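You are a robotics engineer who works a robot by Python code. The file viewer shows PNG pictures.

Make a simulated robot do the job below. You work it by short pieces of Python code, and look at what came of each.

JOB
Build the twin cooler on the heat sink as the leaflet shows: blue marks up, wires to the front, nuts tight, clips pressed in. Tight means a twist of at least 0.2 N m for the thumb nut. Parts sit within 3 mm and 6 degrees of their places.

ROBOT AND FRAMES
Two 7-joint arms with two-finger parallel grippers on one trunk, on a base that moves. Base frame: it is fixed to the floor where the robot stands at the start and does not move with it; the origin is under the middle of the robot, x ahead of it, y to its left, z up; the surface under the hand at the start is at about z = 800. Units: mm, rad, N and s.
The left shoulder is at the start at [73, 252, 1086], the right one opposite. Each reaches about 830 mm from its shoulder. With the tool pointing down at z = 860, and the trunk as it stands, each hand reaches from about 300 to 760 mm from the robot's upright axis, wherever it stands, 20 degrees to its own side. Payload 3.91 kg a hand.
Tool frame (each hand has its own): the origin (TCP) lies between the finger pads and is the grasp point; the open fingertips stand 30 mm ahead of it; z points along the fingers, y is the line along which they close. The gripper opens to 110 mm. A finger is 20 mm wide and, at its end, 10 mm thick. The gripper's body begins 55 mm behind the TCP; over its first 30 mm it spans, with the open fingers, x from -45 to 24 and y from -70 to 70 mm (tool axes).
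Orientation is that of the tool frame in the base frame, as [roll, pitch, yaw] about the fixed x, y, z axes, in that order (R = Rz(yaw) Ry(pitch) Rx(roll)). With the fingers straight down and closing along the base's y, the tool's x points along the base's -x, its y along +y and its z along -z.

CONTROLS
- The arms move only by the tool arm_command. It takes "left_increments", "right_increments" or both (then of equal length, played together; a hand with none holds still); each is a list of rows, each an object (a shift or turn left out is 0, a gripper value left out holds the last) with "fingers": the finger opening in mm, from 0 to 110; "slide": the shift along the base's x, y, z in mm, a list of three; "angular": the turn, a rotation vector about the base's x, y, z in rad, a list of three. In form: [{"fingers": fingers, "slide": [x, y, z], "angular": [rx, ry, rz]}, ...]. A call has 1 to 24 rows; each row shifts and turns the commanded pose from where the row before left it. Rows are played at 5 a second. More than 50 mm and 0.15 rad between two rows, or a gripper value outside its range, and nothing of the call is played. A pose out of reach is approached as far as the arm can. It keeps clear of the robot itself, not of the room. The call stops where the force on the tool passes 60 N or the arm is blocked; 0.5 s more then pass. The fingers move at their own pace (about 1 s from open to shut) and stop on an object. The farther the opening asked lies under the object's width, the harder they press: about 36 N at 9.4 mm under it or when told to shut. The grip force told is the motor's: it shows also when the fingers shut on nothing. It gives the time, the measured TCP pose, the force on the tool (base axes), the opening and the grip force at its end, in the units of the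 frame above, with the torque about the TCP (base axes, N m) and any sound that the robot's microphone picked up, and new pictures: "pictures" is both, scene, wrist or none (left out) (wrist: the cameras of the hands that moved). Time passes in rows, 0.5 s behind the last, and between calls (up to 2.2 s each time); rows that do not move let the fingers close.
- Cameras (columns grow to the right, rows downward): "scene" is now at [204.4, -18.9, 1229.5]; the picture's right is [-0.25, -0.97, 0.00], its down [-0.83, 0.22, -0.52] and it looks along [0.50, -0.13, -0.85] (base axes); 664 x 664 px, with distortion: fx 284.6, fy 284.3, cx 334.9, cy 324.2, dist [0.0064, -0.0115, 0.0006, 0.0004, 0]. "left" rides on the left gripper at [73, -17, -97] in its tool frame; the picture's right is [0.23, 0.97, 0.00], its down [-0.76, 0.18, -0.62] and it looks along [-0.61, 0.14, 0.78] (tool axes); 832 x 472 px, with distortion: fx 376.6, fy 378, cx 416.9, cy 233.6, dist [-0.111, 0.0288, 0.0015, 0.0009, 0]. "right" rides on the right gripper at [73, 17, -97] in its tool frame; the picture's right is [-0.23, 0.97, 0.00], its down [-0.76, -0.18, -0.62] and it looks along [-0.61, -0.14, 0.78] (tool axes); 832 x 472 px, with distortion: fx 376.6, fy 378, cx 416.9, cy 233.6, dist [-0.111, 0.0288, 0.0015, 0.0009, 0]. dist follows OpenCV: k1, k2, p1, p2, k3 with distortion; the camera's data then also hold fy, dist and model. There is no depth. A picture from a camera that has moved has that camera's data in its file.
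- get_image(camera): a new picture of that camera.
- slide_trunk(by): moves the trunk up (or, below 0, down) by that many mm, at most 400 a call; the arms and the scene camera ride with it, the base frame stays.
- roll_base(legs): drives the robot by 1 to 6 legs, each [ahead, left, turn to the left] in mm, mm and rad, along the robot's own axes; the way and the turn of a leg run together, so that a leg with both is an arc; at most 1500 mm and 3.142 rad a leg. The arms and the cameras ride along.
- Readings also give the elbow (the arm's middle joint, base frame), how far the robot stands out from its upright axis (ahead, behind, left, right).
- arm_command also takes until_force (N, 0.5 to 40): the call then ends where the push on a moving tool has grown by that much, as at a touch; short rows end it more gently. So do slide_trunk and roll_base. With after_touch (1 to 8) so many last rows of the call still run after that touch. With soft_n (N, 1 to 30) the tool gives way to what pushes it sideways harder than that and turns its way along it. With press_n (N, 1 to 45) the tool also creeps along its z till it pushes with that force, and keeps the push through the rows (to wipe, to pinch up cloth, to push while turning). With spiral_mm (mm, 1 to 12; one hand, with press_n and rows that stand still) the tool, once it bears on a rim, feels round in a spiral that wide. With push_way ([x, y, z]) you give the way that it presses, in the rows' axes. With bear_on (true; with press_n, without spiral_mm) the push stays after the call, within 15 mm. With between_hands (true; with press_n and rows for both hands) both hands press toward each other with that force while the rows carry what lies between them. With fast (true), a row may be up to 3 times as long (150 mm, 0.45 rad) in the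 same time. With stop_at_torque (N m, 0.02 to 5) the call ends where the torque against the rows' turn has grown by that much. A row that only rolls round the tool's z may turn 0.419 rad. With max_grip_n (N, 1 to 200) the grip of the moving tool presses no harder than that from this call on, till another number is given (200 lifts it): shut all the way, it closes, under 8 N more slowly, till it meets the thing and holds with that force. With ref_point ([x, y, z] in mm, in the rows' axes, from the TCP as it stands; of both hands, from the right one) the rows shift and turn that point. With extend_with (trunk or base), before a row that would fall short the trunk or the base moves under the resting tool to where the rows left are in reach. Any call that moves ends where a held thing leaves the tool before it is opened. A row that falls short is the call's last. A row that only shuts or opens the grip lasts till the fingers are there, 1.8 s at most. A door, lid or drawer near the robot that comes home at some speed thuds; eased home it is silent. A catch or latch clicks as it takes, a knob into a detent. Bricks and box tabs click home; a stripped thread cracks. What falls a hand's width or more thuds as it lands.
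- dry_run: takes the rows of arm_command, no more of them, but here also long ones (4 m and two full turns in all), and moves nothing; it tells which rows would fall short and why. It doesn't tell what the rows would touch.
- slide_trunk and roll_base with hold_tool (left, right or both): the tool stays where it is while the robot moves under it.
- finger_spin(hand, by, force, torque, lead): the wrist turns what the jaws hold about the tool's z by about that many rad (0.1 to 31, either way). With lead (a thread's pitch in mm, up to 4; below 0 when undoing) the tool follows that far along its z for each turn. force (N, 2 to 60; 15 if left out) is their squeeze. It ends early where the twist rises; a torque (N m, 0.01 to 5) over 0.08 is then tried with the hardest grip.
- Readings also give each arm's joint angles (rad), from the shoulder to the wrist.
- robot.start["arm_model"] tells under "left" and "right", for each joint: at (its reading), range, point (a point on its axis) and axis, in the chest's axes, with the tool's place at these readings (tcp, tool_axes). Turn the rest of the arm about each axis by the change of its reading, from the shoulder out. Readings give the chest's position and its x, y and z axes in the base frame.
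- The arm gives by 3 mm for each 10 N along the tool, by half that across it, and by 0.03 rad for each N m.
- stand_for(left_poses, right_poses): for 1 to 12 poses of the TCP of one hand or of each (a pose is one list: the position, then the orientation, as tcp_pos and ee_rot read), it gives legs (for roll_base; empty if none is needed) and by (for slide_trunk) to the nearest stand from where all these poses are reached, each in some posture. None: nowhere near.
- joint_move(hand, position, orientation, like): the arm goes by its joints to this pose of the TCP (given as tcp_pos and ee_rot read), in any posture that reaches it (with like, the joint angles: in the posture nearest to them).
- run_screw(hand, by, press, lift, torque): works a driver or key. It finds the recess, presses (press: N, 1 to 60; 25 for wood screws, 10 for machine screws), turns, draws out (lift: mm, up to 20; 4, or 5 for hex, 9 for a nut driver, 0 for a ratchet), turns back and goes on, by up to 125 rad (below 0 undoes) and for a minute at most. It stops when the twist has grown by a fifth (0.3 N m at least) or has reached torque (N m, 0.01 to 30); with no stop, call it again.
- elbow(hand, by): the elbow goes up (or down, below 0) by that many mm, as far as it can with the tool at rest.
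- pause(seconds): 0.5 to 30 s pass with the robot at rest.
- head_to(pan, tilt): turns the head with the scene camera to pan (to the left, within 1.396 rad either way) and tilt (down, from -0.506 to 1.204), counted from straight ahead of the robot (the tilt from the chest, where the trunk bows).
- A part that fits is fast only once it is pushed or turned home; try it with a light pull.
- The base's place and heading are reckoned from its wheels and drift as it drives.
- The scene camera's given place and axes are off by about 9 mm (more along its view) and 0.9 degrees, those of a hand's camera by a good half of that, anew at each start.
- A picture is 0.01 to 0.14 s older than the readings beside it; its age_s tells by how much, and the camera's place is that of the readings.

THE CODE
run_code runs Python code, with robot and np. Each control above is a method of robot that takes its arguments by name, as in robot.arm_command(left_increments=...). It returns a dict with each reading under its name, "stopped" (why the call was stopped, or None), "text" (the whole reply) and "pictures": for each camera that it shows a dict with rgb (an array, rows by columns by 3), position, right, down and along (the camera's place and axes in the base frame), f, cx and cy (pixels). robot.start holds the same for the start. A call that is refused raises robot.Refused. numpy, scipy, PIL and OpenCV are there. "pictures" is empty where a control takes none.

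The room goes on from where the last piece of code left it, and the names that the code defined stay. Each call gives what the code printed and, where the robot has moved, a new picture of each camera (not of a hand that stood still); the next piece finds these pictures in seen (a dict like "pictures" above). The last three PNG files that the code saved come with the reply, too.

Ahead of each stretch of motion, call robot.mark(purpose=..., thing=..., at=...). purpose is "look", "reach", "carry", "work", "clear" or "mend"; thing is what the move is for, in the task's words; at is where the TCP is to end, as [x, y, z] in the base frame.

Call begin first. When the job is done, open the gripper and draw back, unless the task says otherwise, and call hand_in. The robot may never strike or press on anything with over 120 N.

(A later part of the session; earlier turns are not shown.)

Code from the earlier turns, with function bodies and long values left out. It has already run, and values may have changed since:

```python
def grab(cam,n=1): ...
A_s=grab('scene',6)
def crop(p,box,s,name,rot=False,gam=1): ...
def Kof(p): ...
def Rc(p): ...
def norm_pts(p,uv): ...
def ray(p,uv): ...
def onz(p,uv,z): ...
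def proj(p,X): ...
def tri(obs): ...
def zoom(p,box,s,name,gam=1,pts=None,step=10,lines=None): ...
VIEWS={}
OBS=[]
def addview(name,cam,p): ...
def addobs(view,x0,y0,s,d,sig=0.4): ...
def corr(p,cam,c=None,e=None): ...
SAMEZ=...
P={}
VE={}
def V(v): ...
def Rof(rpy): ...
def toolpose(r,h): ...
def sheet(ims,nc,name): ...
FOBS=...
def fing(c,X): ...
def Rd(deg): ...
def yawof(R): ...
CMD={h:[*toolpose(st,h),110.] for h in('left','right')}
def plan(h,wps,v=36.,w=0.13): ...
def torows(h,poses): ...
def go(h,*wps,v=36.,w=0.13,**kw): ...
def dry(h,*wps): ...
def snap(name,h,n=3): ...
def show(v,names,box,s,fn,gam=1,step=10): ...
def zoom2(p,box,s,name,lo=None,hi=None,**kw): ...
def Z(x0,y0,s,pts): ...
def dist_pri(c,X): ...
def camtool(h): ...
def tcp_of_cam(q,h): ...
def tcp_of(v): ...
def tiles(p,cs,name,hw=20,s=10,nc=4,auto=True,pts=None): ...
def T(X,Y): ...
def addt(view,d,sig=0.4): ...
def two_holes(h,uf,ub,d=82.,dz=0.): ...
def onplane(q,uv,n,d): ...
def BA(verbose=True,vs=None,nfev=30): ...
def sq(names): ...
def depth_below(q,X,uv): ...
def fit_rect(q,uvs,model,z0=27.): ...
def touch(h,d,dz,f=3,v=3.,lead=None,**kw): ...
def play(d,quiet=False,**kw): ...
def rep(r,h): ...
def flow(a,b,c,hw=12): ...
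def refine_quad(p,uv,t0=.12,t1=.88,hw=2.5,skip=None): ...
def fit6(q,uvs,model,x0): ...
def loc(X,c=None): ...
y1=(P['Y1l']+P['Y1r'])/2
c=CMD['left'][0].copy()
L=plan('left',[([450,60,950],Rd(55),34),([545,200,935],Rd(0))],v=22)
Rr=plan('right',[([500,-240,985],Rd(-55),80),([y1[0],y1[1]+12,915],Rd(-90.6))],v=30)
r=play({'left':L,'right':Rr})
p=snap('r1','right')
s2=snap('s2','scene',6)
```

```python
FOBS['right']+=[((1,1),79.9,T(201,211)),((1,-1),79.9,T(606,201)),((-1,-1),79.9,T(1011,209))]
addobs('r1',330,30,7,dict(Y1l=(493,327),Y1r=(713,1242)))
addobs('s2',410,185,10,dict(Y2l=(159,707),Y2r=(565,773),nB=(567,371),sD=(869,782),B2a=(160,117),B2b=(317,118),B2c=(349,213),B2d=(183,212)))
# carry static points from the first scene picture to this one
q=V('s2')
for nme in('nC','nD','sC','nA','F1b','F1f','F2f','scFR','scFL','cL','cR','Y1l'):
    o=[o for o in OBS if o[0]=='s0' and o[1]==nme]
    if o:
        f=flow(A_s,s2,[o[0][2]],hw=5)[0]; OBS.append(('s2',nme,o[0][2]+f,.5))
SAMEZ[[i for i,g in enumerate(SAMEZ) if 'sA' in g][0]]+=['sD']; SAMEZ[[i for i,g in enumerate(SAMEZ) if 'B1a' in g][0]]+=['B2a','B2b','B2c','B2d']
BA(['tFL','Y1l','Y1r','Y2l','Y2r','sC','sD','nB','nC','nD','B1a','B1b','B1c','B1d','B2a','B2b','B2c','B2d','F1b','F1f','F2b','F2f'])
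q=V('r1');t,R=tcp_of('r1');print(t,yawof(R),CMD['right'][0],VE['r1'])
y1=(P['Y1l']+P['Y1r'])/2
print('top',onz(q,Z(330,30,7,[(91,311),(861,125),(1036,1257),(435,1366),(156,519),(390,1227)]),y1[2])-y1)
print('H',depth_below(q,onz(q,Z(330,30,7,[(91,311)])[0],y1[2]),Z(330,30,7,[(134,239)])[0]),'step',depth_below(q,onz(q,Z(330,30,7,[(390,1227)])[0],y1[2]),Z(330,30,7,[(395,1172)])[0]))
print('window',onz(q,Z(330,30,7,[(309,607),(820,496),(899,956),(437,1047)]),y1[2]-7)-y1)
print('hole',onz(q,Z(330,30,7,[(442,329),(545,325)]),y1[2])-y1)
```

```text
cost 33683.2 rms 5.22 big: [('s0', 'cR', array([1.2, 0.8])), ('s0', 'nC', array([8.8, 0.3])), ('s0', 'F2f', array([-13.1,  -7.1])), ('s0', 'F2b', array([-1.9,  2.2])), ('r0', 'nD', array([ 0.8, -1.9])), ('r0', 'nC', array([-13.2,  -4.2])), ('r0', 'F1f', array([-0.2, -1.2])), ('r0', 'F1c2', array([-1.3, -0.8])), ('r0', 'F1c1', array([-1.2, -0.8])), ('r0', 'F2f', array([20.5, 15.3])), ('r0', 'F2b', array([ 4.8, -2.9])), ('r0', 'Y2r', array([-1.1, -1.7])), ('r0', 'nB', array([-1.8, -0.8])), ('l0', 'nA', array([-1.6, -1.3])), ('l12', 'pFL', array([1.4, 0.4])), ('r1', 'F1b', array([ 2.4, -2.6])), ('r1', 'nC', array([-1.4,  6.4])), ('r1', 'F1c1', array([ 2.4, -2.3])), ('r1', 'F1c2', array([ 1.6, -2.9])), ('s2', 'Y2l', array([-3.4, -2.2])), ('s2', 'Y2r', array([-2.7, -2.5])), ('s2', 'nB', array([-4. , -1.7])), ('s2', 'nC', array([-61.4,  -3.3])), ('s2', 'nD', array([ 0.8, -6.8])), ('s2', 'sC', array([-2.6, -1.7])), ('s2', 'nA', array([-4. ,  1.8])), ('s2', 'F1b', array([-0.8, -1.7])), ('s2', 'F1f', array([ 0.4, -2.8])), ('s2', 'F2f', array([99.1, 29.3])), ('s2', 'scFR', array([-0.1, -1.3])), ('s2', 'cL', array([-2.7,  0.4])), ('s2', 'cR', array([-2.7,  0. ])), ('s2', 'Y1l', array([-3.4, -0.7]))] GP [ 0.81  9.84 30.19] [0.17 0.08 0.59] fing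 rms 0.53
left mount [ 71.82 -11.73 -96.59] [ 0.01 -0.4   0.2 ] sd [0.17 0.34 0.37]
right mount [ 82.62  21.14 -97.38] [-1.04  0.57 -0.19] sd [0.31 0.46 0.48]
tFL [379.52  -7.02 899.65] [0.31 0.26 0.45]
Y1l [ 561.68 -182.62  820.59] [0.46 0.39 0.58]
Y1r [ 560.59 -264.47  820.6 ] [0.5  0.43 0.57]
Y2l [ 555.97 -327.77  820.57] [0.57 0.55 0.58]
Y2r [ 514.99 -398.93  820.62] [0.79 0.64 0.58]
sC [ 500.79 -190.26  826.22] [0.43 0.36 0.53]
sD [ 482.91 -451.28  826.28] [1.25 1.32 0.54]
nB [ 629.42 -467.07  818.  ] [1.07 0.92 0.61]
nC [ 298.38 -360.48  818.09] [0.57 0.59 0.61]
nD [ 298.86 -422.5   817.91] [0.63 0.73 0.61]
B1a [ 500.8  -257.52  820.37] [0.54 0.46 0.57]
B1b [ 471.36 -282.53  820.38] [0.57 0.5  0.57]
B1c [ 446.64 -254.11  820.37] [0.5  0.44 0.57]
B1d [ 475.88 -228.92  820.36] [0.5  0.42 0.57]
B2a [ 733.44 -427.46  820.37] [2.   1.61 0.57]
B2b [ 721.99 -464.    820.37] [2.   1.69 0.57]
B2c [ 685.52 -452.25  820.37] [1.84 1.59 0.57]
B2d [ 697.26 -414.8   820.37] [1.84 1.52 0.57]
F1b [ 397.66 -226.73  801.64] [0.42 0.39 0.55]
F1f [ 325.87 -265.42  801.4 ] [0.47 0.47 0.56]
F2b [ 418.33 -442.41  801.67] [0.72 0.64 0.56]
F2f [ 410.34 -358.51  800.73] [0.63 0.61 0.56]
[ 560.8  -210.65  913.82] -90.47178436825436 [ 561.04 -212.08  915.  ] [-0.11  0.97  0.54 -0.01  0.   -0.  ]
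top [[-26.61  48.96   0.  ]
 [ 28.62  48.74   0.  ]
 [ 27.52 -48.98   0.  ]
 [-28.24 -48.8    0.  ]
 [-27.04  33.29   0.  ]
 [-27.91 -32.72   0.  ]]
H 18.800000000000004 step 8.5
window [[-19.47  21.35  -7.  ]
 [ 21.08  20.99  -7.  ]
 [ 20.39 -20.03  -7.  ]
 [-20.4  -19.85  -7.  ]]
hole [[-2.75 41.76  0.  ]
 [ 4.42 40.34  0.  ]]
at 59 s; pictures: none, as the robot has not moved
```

```python
OBS[:]=[o for o in OBS if not(o[0]=='s2' and o[1] in('nC','nD','F2f','F1b','F1f'))]
BA(False);BA(['tFL','Y1l','Y1r','Y2l','Y2r','sC','sD','nB','nC','nD','B1a','B1b','B1c','B1d','B2a','B2b','B2c','B2d','F1b','F1f','F2b','F2f'])
q=V('r1');t,R=tcp_of('r1');print(t,yawof(R),CMD['right'][0],VE['r1'])
y1=(P['Y1l']+P['Y1r'])/2
print('top',onz(q,Z(330,30,7,[(91,311),(861,125),(1036,1257),(435,1366),(156,519),(390,1227)]),y1[2])-y1)
print('H',depth_below(q,onz(q,Z(330,30,7,[(91,311)])[0],y1[2]),Z(330,30,7,[(134,239)])[0]),'step',depth_below(q,onz(q,Z(330,30,7,[(390,1227)])[0],y1[2]),Z(330,30,7,[(395,1172)])[0]))
print('window',onz(q,Z(330,30,7,[(309,607),(820,496),(899,956),(437,1047)]),y1[2]-8.5)-y1)
```

```text
cost 127.6 rms 0.26 big: [] GP [ 0.83  9.8  29.78] [0.17 0.08 0.59] fing rms 0.52
left mount [ 71.17 -11.85 -97.34] [ 0.28 -0.29  0.21] sd [0.17 0.35 0.37]
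right mount [ 81.    21.25 -98.87] [-0.34  0.4  -0.21] sd [0.31 0.46 0.48]
cost 127.6 rms 0.26 big: [] GP [ 0.83  9.8  29.78] [0.17 0.08 0.59] fing rms 0.52
left mount [ 71.17 -11.85 -97.34] [ 0.28 -0.29  0.21] sd [0.17 0.35 0.37]
right mount [ 81.    21.25 -98.87] [-0.34  0.4  -0.21] sd [0.31 0.46 0.48]
tFL [379.77  -7.25 899.76] [0.31 0.26 0.45]
Y1l [ 562.   -183.04  819.34] [0.47 0.39 0.58]
Y1r [ 560.94 -265.01  819.35] [0.5  0.43 0.58]
Y2l [ 556.77 -327.96  819.34] [0.57 0.55 0.58]
Y2r [ 518.16 -400.33  819.34] [0.8  0.64 0.59]
sC [ 500.99 -190.54  825.62] [0.43 0.36 0.53]
sD [ 495.3  -452.58  825.65] [1.32 1.37 0.55]
nB [ 636.02 -470.03  813.06] [1.09 0.93 0.62]
nC [ 303.94 -354.02  813.05] [0.57 0.58 0.62]
nD [ 299.77 -428.39  813.06] [0.65 0.75 0.62]
B1a [ 500.98 -258.2   819.47] [0.54 0.46 0.57]
B1b [ 471.68 -283.53  819.47] [0.57 0.5  0.57]
B1c [ 446.83 -254.86  819.47] [0.5  0.44 0.57]
B1d [ 476.02 -229.57  819.46] [0.5  0.42 0.57]
B2a [ 739.29 -414.25  819.47] [1.96 1.56 0.58]
B2b [ 729.28 -451.36  819.47] [1.97 1.63 0.58]
B2c [ 693.84 -441.75  819.47] [1.83 1.55 0.58]
B2d [ 704.15 -403.62  819.47] [1.82 1.48 0.58]
F1b [ 397.4  -226.5   803.55] [0.42 0.39 0.56]
F1f [ 325.64 -266.    803.54] [0.48 0.47 0.56]
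F2b [ 419.   -449.08  803.55] [0.71 0.66 0.56]
F2f [ 388.43 -372.87  803.53] [0.63 0.64 0.56]
[ 560.77 -211.86  913.91] -90.43750245326959 [ 561.04 -212.08  915.  ] [-0.58 -0.75  1.16 -0.    0.    0.  ]
top [[-27.11  48.98   0.  ]
 [ 28.8   48.65   0.  ]
 [ 27.54 -49.08   0.  ]
 [-28.4  -48.67   0.  ]
 [-27.49  33.21   0.  ]
 [-28.13 -32.73   0.  ]]
H 20.0 step 8.800000000000004
window [[-20.08  20.82  -8.5 ]
 [ 21.16  20.35  -8.5 ]
 [ 20.43 -20.98  -8.5 ]
 [-20.9  -20.65  -8.5 ]]
at 59 s; pictures: none, as the robot has not moved
```

```python
off=CMD['right'][0]-t
tgt=np.r_[y1[:2],833.]+off
r=go('right',(tgt+[0,0,35],Rd(-90.85),72),(tgt,),v=28)
r=go('right',(None,None,48),max_grip_n=22)
p=snap('r2','right')
cL_=(P['tFL']+P['tBL'])/2;cR_=(P['tFR']+P['tBR'])/2;print(cL_,cR_)
dry('right',([561,-224,940],),([430,-50,955],Rd(-4.8)),([421,-11,945],),([421,-11,872],))
zoom(p,(270,20,590,320),4.5,'a.png',step=20)
```

```text
[60.6] right pos [ 562.4 -224.7  832.3] cmd-err [ 0.65 -0.47 -1.79] yaw -90.96 tilt [-0.2   0.12] F [-0.2, -0.1, -0.9] T [-0.02, -0.01, -0.01] w 71.8 gf 0.1
    ["right joints allow a turn about the tool's z of: [0.524, -5.411]"]
[61.5] right pos [ 562.3 -224.5  832.3] cmd-err [ 0.55 -0.27 -1.79] yaw -90.96 tilt [-0.2   0.12] F [0.5, -0.1, 1.0] T [0.02, 0.02, 0.03] w 55.3 gf 19.3
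    ["right joints allow a turn about the tool's z of: [0.524, -5.411]"]
r2 mount [ 73.69  16.52 -95.91] [0.09 0.01 0.11]
[420.65 -10.66 899.76] [414.46 -86.3  899.79]
every row is in reach
at 62 s; pictures: scene, right, a.png
```

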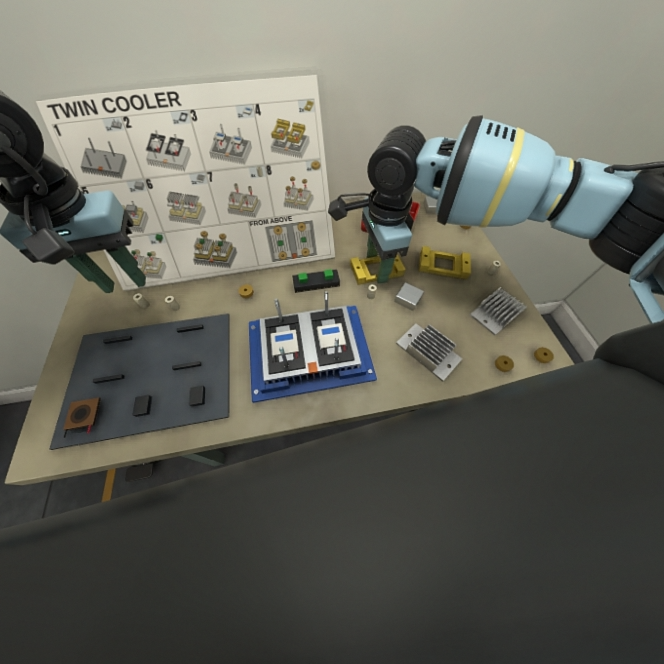

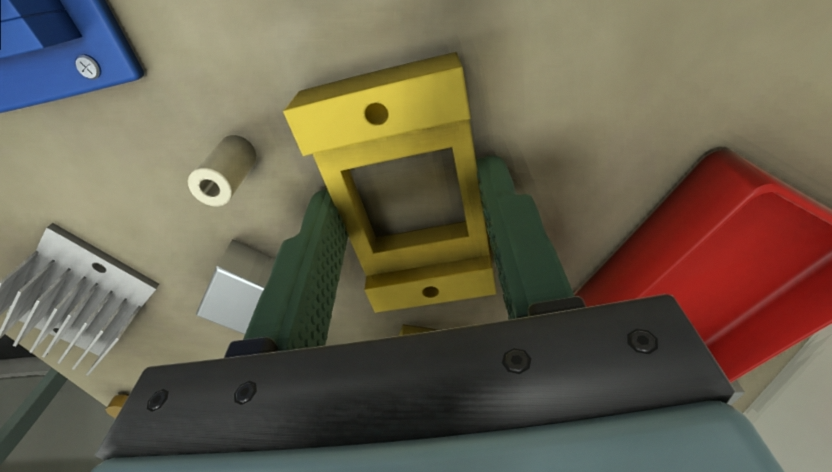

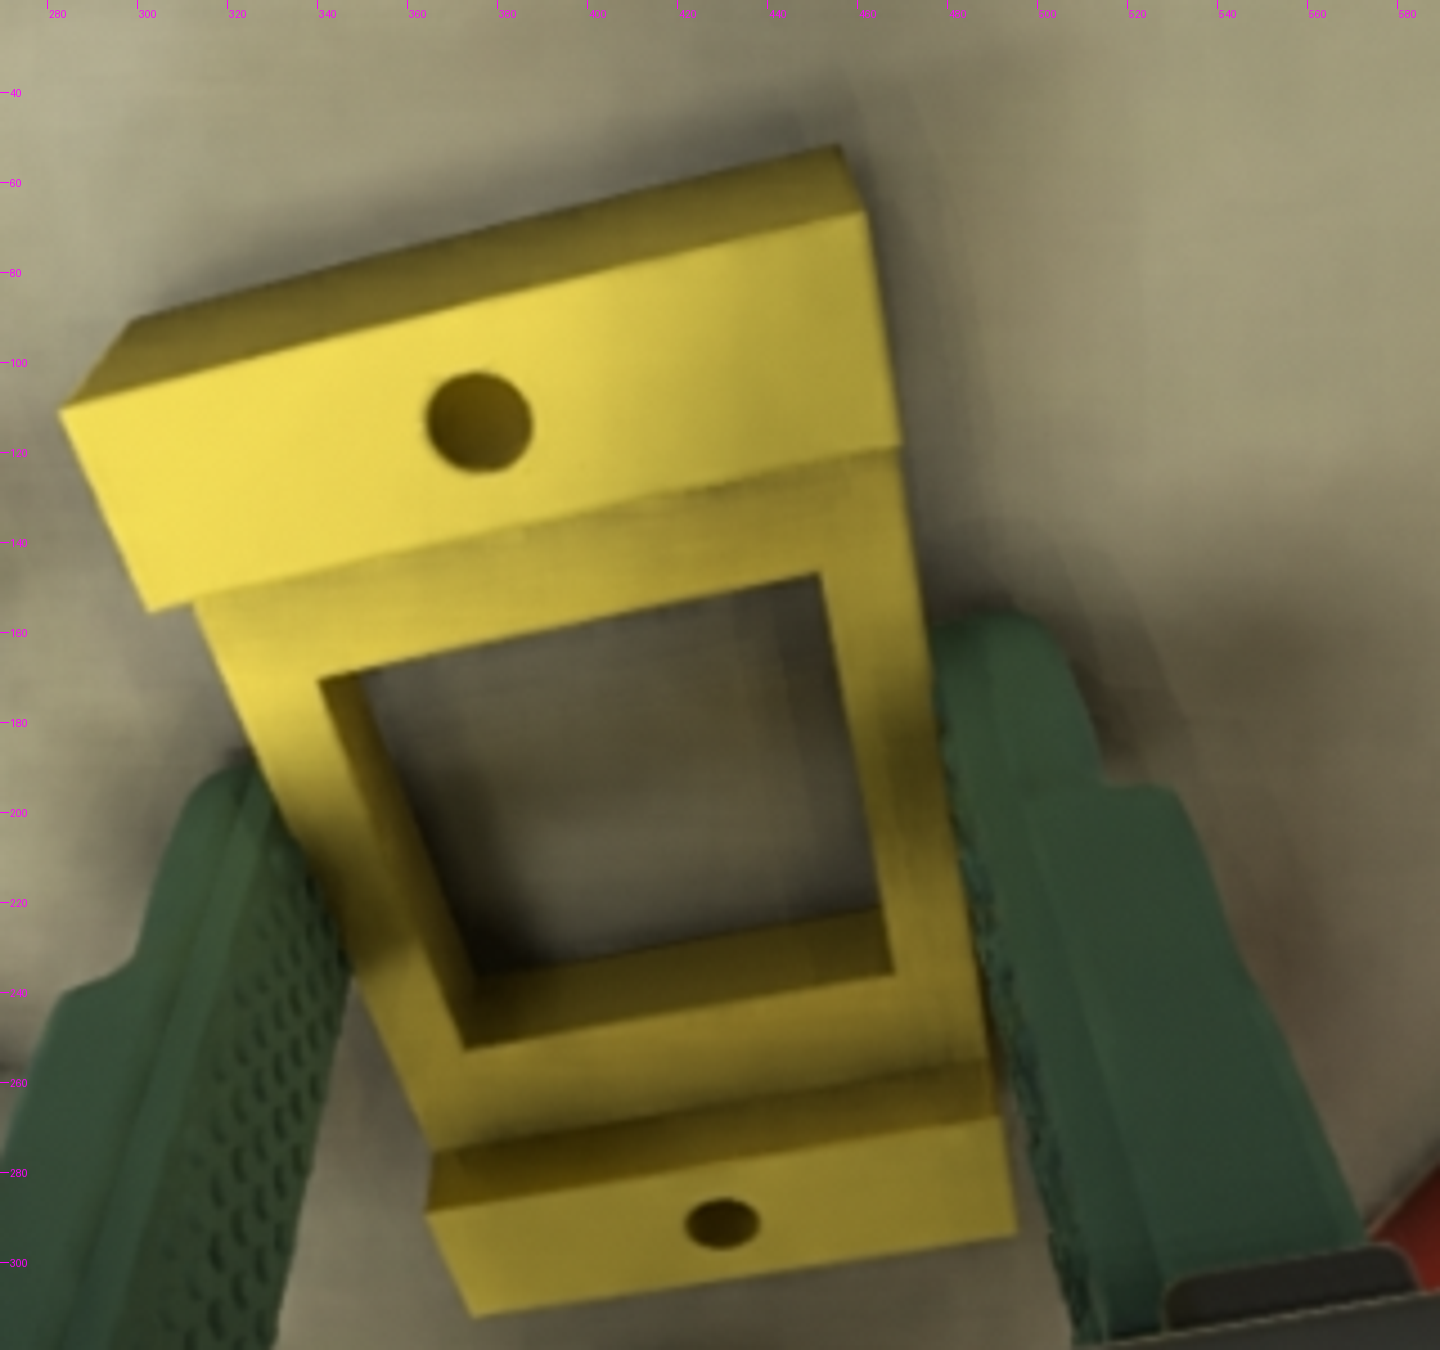

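```python
addobs('r2',0,0,1,dict(scBR=(87.3,67),sC=(209.3,187.2),F1b=(98.7,268.2)),1.)
robot.mark(purpose='carry',thing='yellow frame',at=[*cL_[:2],872])
c=CMD['right'][0].copy()
r=go('right',(c+[0,0,30],),(c+[-15,15,90],Rd(-75)),([480,-115,955],Rd(-40)),([cL_[0]+.3,cL_[1]-.5,950],Rd(-4.8)),v=32)
p=snap('r3','right')
q=V('r3'); nm=['tBL','bBL','tFR','tBR','oR','oL','pFL','pBL','scFL','nA']
print(proj(q,[P[n_] for n_ in nm]))
show('r3',nm,(100,0,700,330),2.7,'a.png',step=20)
```

```text
[64.7] right pos [418.8  -9.5 949.8] cmd-err [-2.15  1.66 -0.2 ] yaw -4.79 tilt [ 0.05 -0.1 ] F [0.3, 0.0, -0.5] T [-0.02, 0.04, 0.01] w 55.3 gf 19.1
    ["right joints allow a turn about the tool's z of: [1.222, -4.538]"]
r3 mount [ 73.58  15.65 -96.5 ] [0.17 0.01 0.03]
[[430.36 241.61]
 [427.61 177.58]
 [217.66 128.58]
 [295.15 264.93]
 [317.44  69.47]
 [341.07  63.1 ]
 [460.     0.21]
 [486.69 185.76]
 [485.45 -21.12]
 [524.75 252.11]]
at 65 s; pictures: scene, right, a.png
```

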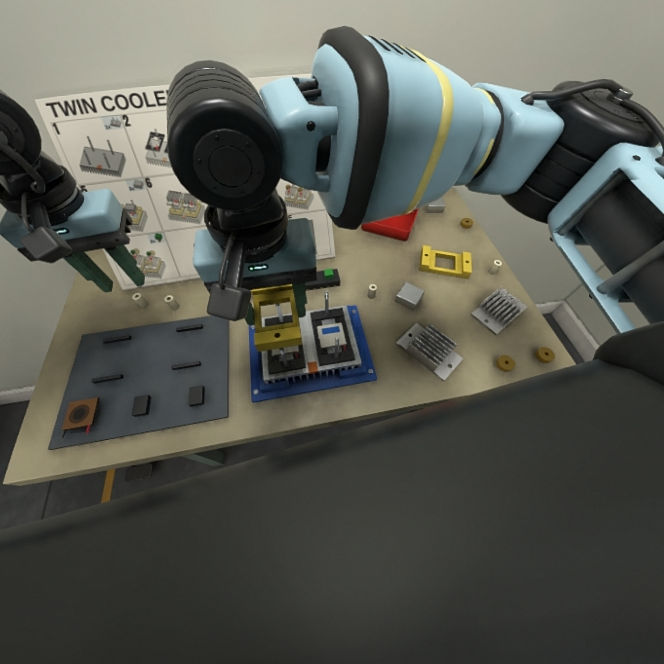

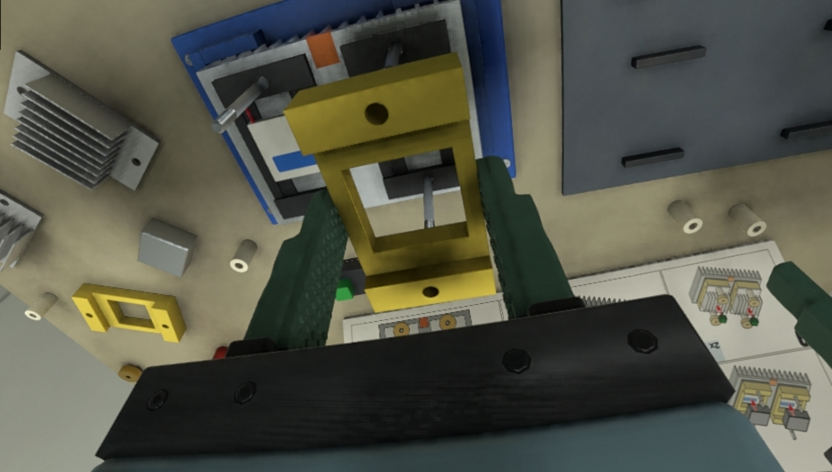

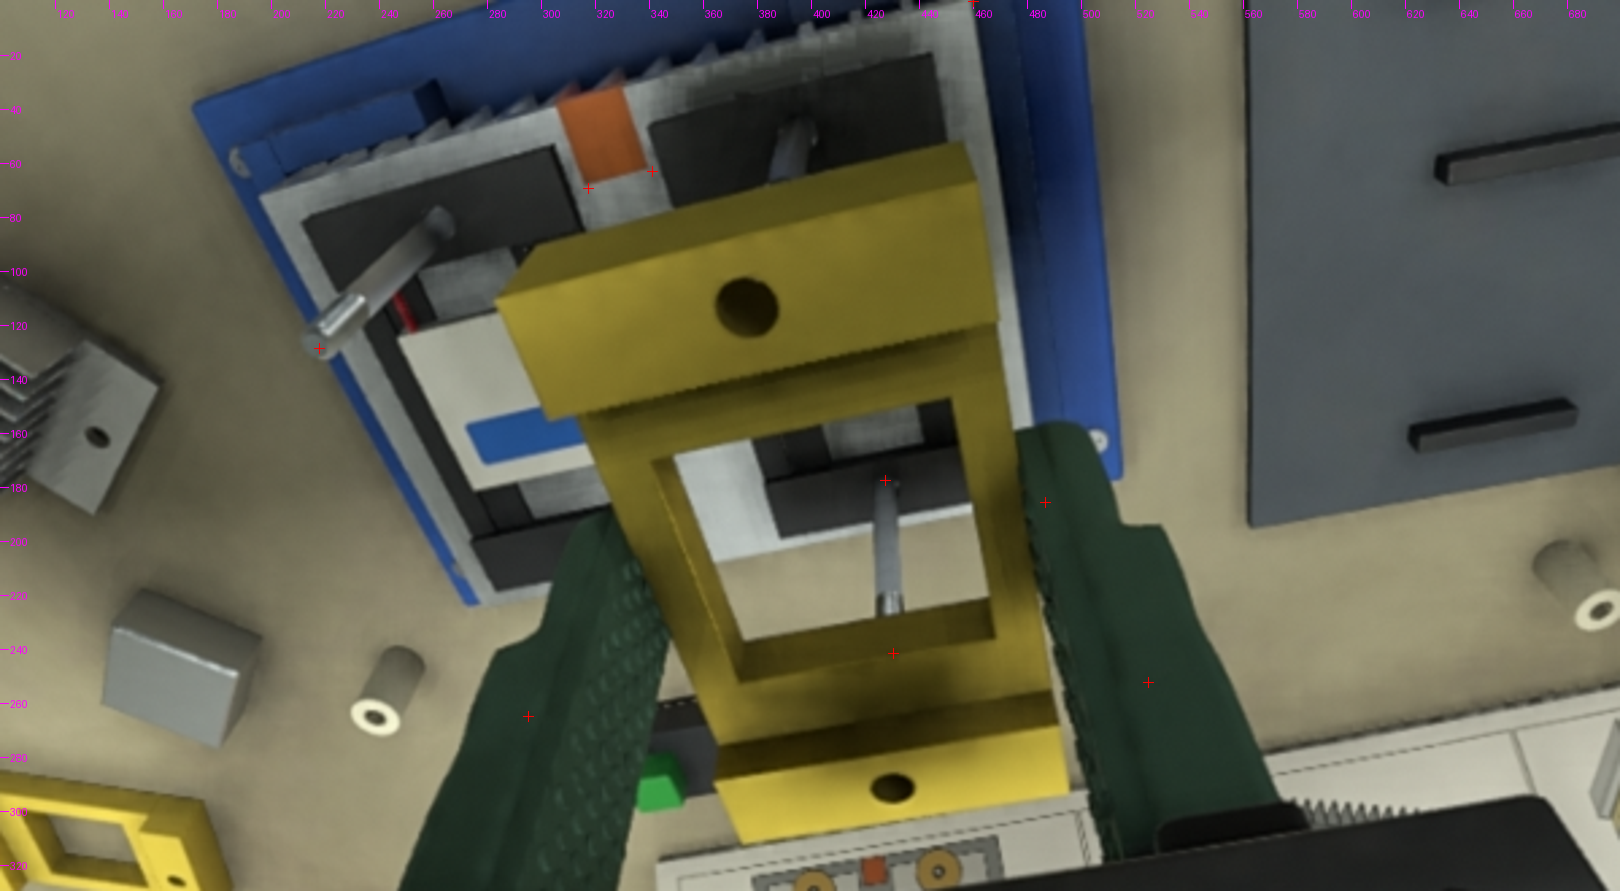

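```python
tiles(p,[(376,113),(430,291),(217,127),(328,65),(196,72),(506,163),(692,226),(757,229),(238,265),(136,161),(33,314),(563,194)],'a.png')
```

```text
at 65 s; pictures: a.png
```

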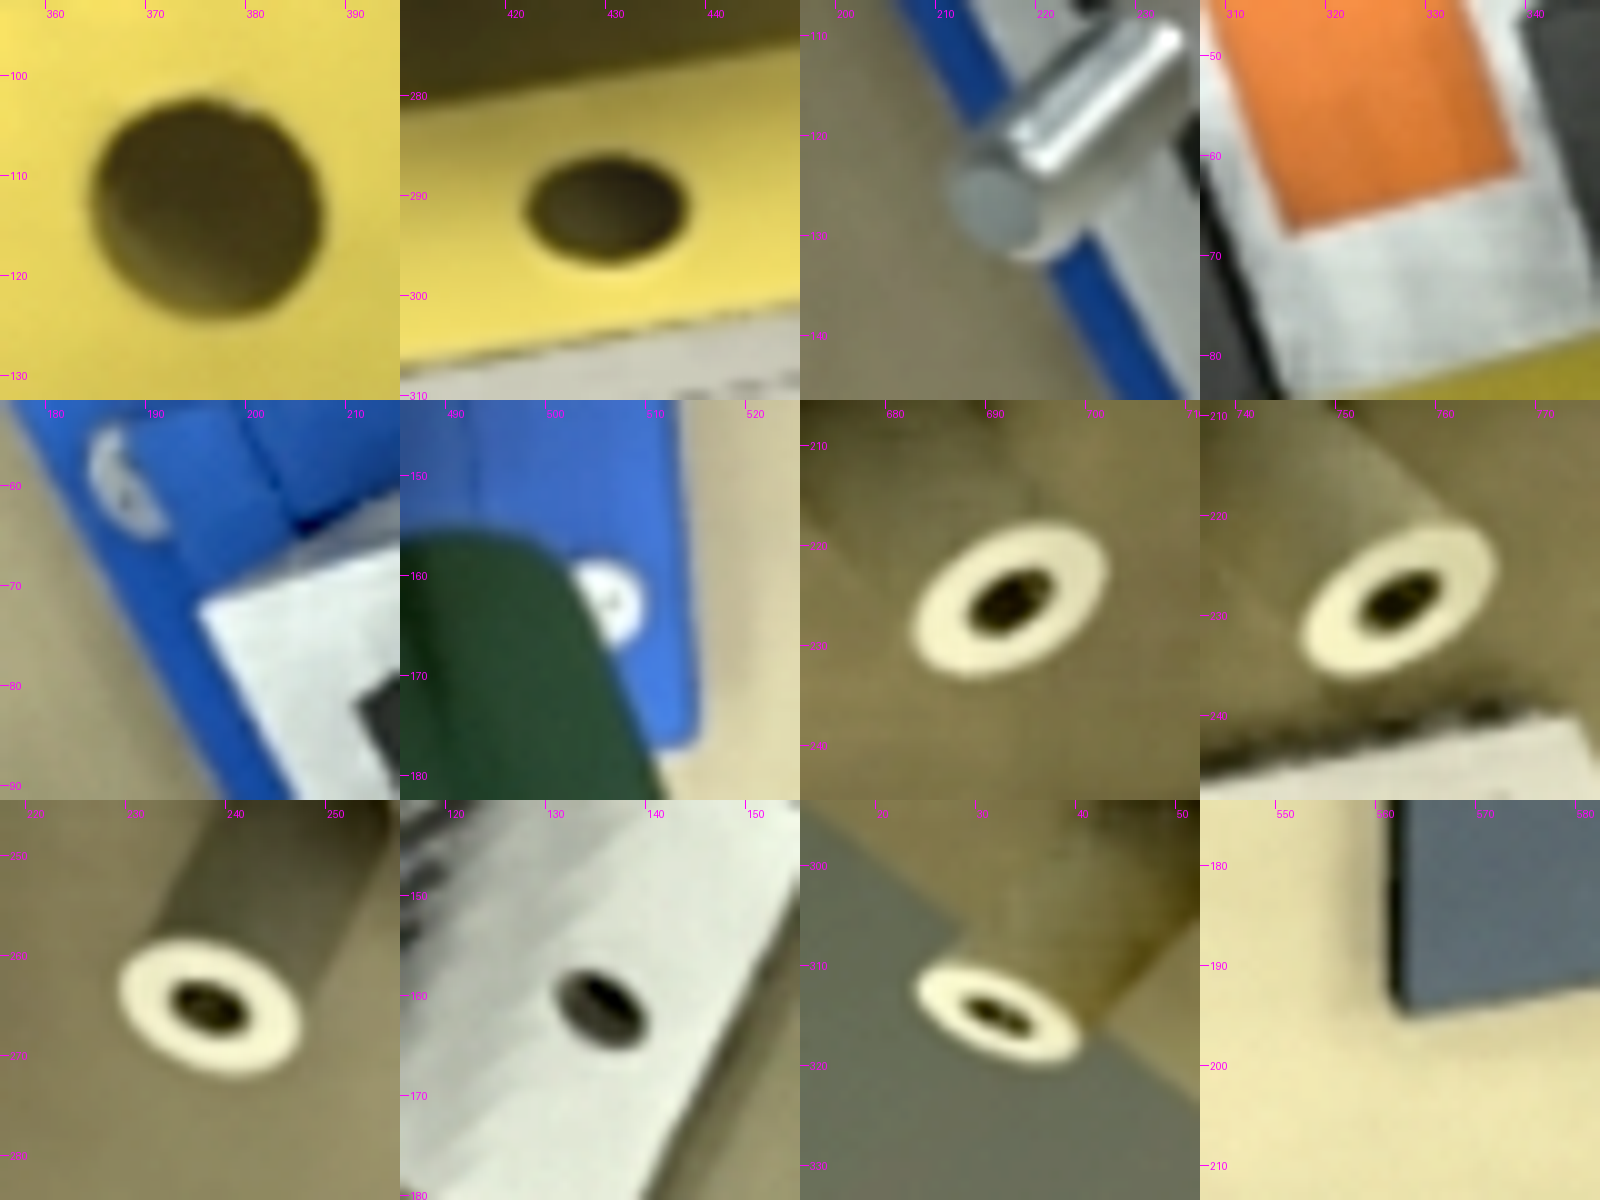

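```python
addt('r3',dict(tFR=(992,205),oR=(1289,239),oL=(1524,172),pFR=(197,606),scBL=(603,605),sB=(1010,601),sA=(1400,601),sC=(209,1008),F1b=(602,1010),sD=(998,1016),mBR=(1410,1019)))
hf,hb=T(207,210),T(607,210)
BA(['tFL','tBL','sA','sB','sD'])
def holes_to_studs(v,hf,hb,side):
    h=VIEWS[v][0]; t,R=tcp_of(v); a,b=two_holes(h,hf,hb)
    print('tcp',t,yawof(R),np.degrees(R[:2,2]),'cmd',CMD[h][0],'holes',a,b)
    da=P['tF'+side]-(t+R@a); db=P['tB'+side]-(t+R@b); print('front',da,'back',db)
    return (da+db)/2,np.degrees((db[1]-da[1])/82)
d,dy=holes_to_studs('r3',hf,hb,'L');print(d,dy)
```

```text
cost 140.9 rms 0.27 big: [] GP [ 0.79  9.79 29.66] [0.16 0.08 0.57] fing rms 0.52
left mount [ 71.11 -11.86 -97.37] [ 0.29 -0.28  0.2 ] sd [0.17 0.34 0.36]
right mount [ 81.1   21.16 -98.77] [-0.42  0.44 -0.17] sd [0.25 0.42 0.46]
tFL [379.81  -7.27 899.78] [0.29 0.25 0.44]
tBL [461.56 -14.06 899.78] [0.3  0.24 0.44]
sA [592.05 228.43 825.6 ] [0.59 0.47 0.52]
sB [571.51 172.92 825.63] [0.5  0.39 0.52]
sD [ 494.81 -453.09  825.61] [0.78 1.13 0.52]
tcp [419.39 -11.19 948.94] -4.840248514630417 [ 0.12 -0.23] cmd [420.95 -11.16 950.  ] holes [41.42 -0.09 12.88] [-40.58   0.14  12.88]
front [  1.68   0.58 -36.18] back [  1.71   0.47 -36.37]
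[  1.69   0.52 -36.27] -0.07454140491318695
at 65 s; pictures: none, as the robot has not moved
```

```python
r=touch('right',d[:2],81,f=7,v=10,lead=8)
p=snap('r4','right')
zoom(p,(150,0,620,330),3.3,'a.png',step=20)
```

```text
[68.6] right pos [422.   -9.3 872.9] cmd-err [-0.64  1.34  3.9 ] yaw -4.96 tilt [ 0.22 -0.11] F [-0.5, 0.5, 0.4] T [-0.03, -0.03, -0.04] w 55.3 gf 19.8
    ["right joints allow a turn about the tool's z of: [1.396, -4.538]", "stopped in row 10 (right hand): the force on the tool changed by as much as was asked; the commanded pose now lies on the row's line, as far along as the tool got"]
r4 mount [ 74.05  16.67 -97.22] [-0.01  0.16 -0.06]
at 69 s; pictures: scene, right, a.png
```

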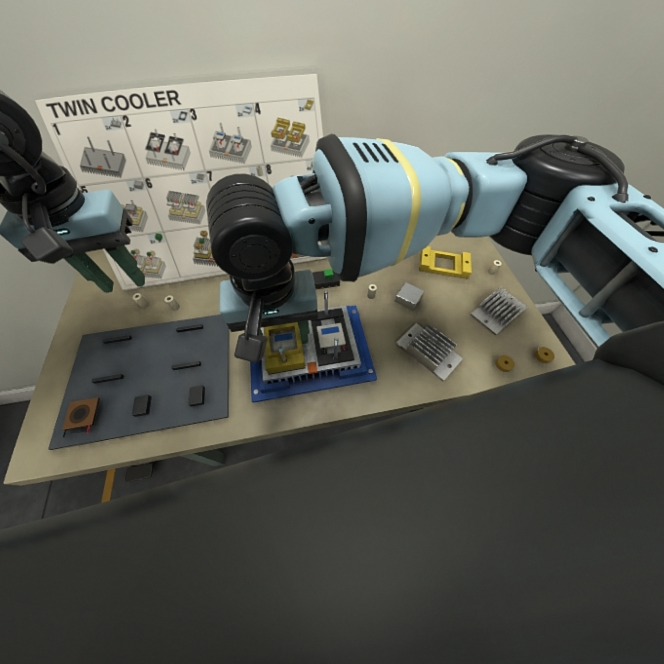

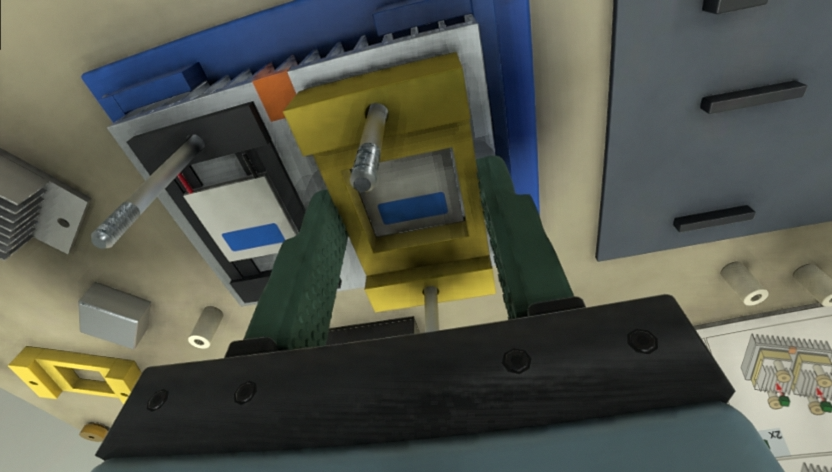

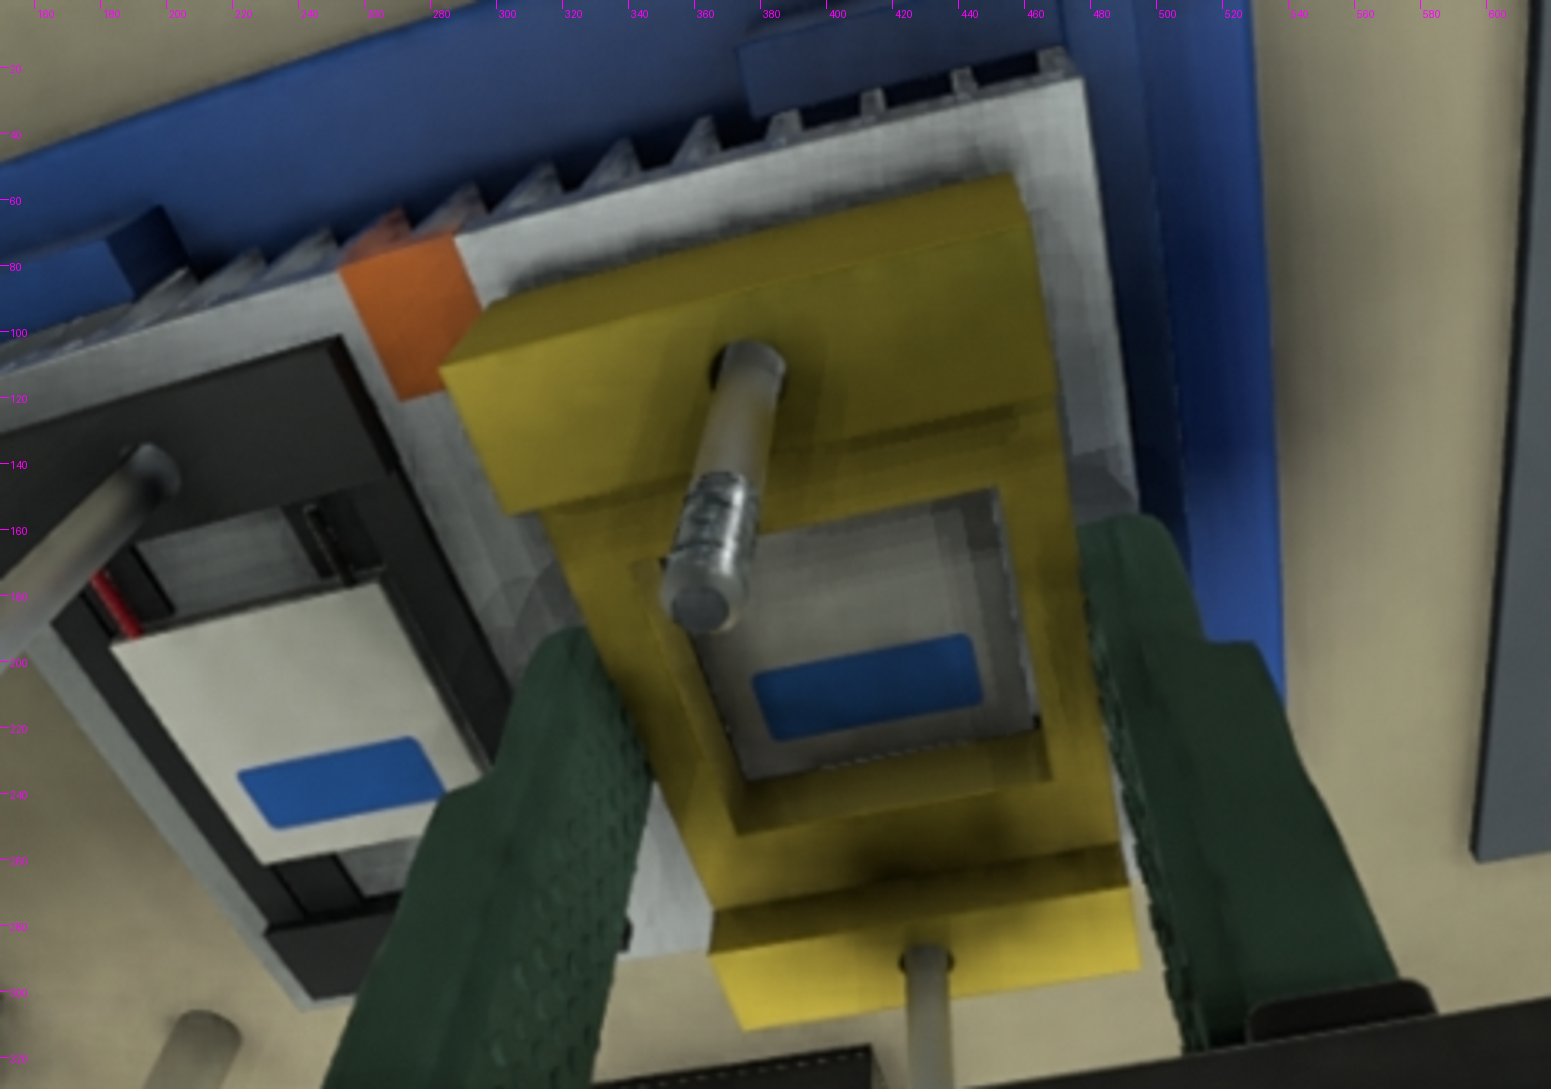

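```python
addobs('r4',150,0,3.3,dict(tFL=(699,607),oR=(401,402),pFL=(1084,77),pBR=(303,1010),mBR=(1478,862)),.6)
addobs('r4',0,0,1,dict(tFR=(98.7,240),pFR=(107.3,127),sC=(198.7,341.3),sB=(755.3,297.3),F1b=(63.7,222.7)),1.)
robot.mark(purpose='clear',thing='yellow frame',at=[422,-10.6,945])
r=go('right',(None,None,66))
y2=(P['Y2l']+P['Y2r'])/2; d=P['Y2l']-P['Y2r']; a2=np.degrees(np.arctan2(d[1],d[0]));print(y2,a2)
c=CMD['right'][0].copy()
robot.mark(purpose='reach',thing='second yellow frame',at=[*y2[:2],833])
r=go('right',([c[0],c[1],920],),([c[0]+5,c[1]-20,948],None,74),([480,-180,945],Rd(25)),([y2[0]-5,y2[1]+15,905],Rd(a2)),([*y2[:2],872],),v=36)
p=snap('r5','right')
show('r5',['Y2l','Y2r','nB','B2a','B2b','B2c','B2d','B1a','B1b','sC'],(100,0,700,360),2.7,'a.png',step=20)
```

```text
[69.2] right pos [422.1  -9.3 872.9] cmd-err [-0.54  1.34  0.  ] yaw -4.96 tilt [ 0.22 -0.11] F [-0.1, 0.1, 0.5] T [0.0, -0.01, -0.01] w 65.8 gf 0.0
    ["right joints allow a turn about the tool's z of: [1.396, -4.538]"]
[ 537.37 -364.04  819.4 ] 61.89412646012424
[72.5] right pos [ 537.7 -362.9  871.1] cmd-err [ 0.33  1.14 -0.9 ] yaw 62.09 tilt [0.18 0.03] F [1.1, -0.2, -0.2] T [0.0, 0.02, 0.03] w 74.2 gf 0.1
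    ["right joints allow a turn about the tool's z of: [3.491, -2.443]"]
r5 mount [ 74.16  17.27 -98.39] [-0.02  0.14  0.04]
at 72 s; pictures: scene, right, a.png
```

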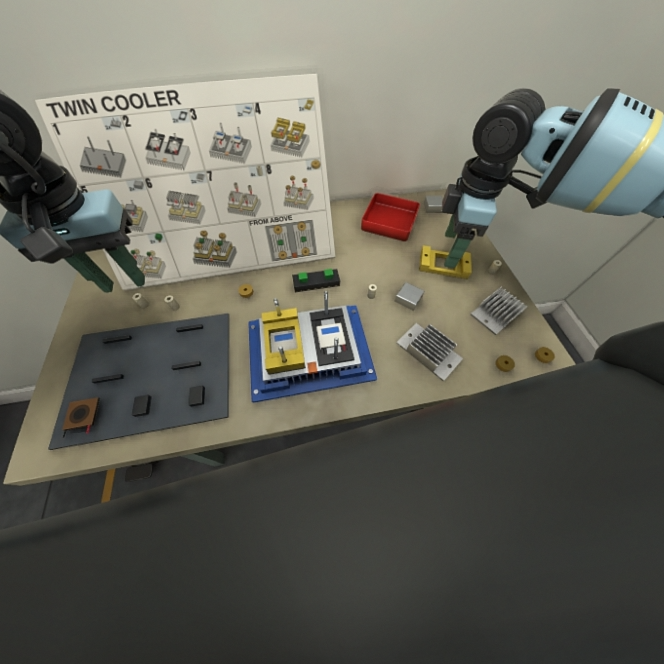

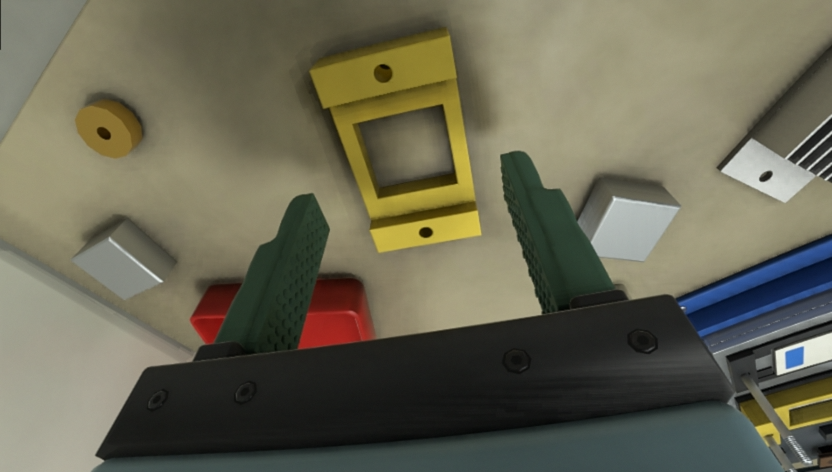

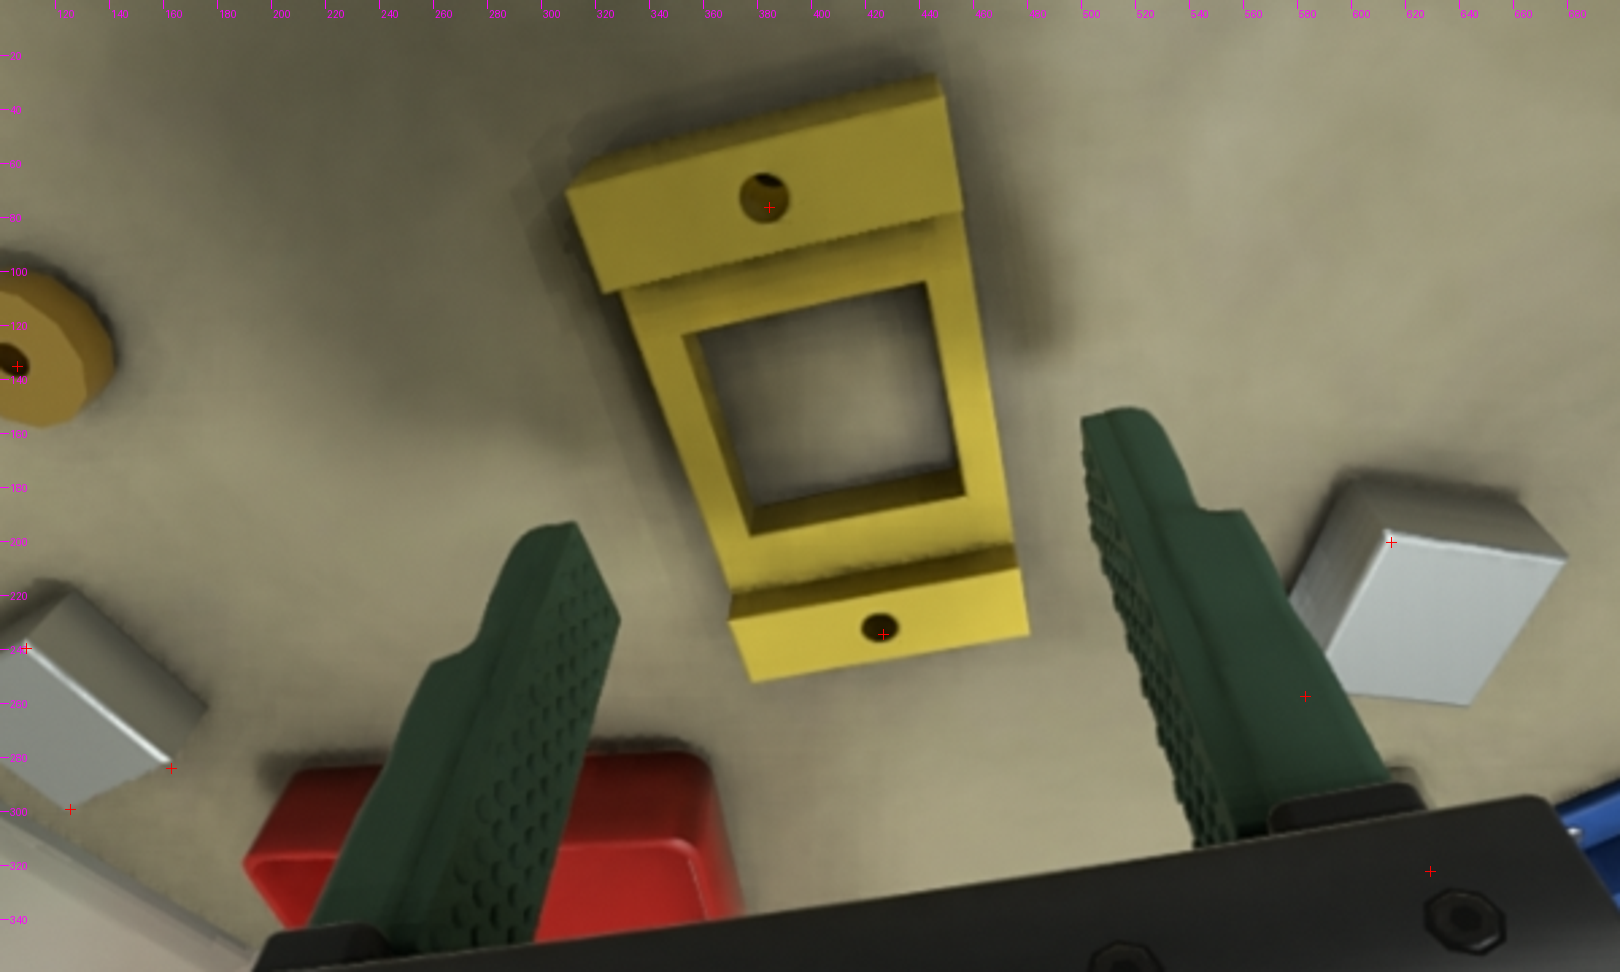

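```python
addobs('r5',100,0,2.7,dict(Y2r=(765,198),Y2l=(880,627)),.5)
addobs('r5',100,0,2.7,dict(B1b=(1388,532),B1c=(1566,558),B1d=(1469,706)),.8)
zoom(p,(60,80,200,310),6,'a.png')
zoom(p,(690,120,832,230),8,'b.png')
```

```text
at 72 s; pictures: a.png, b.png
```

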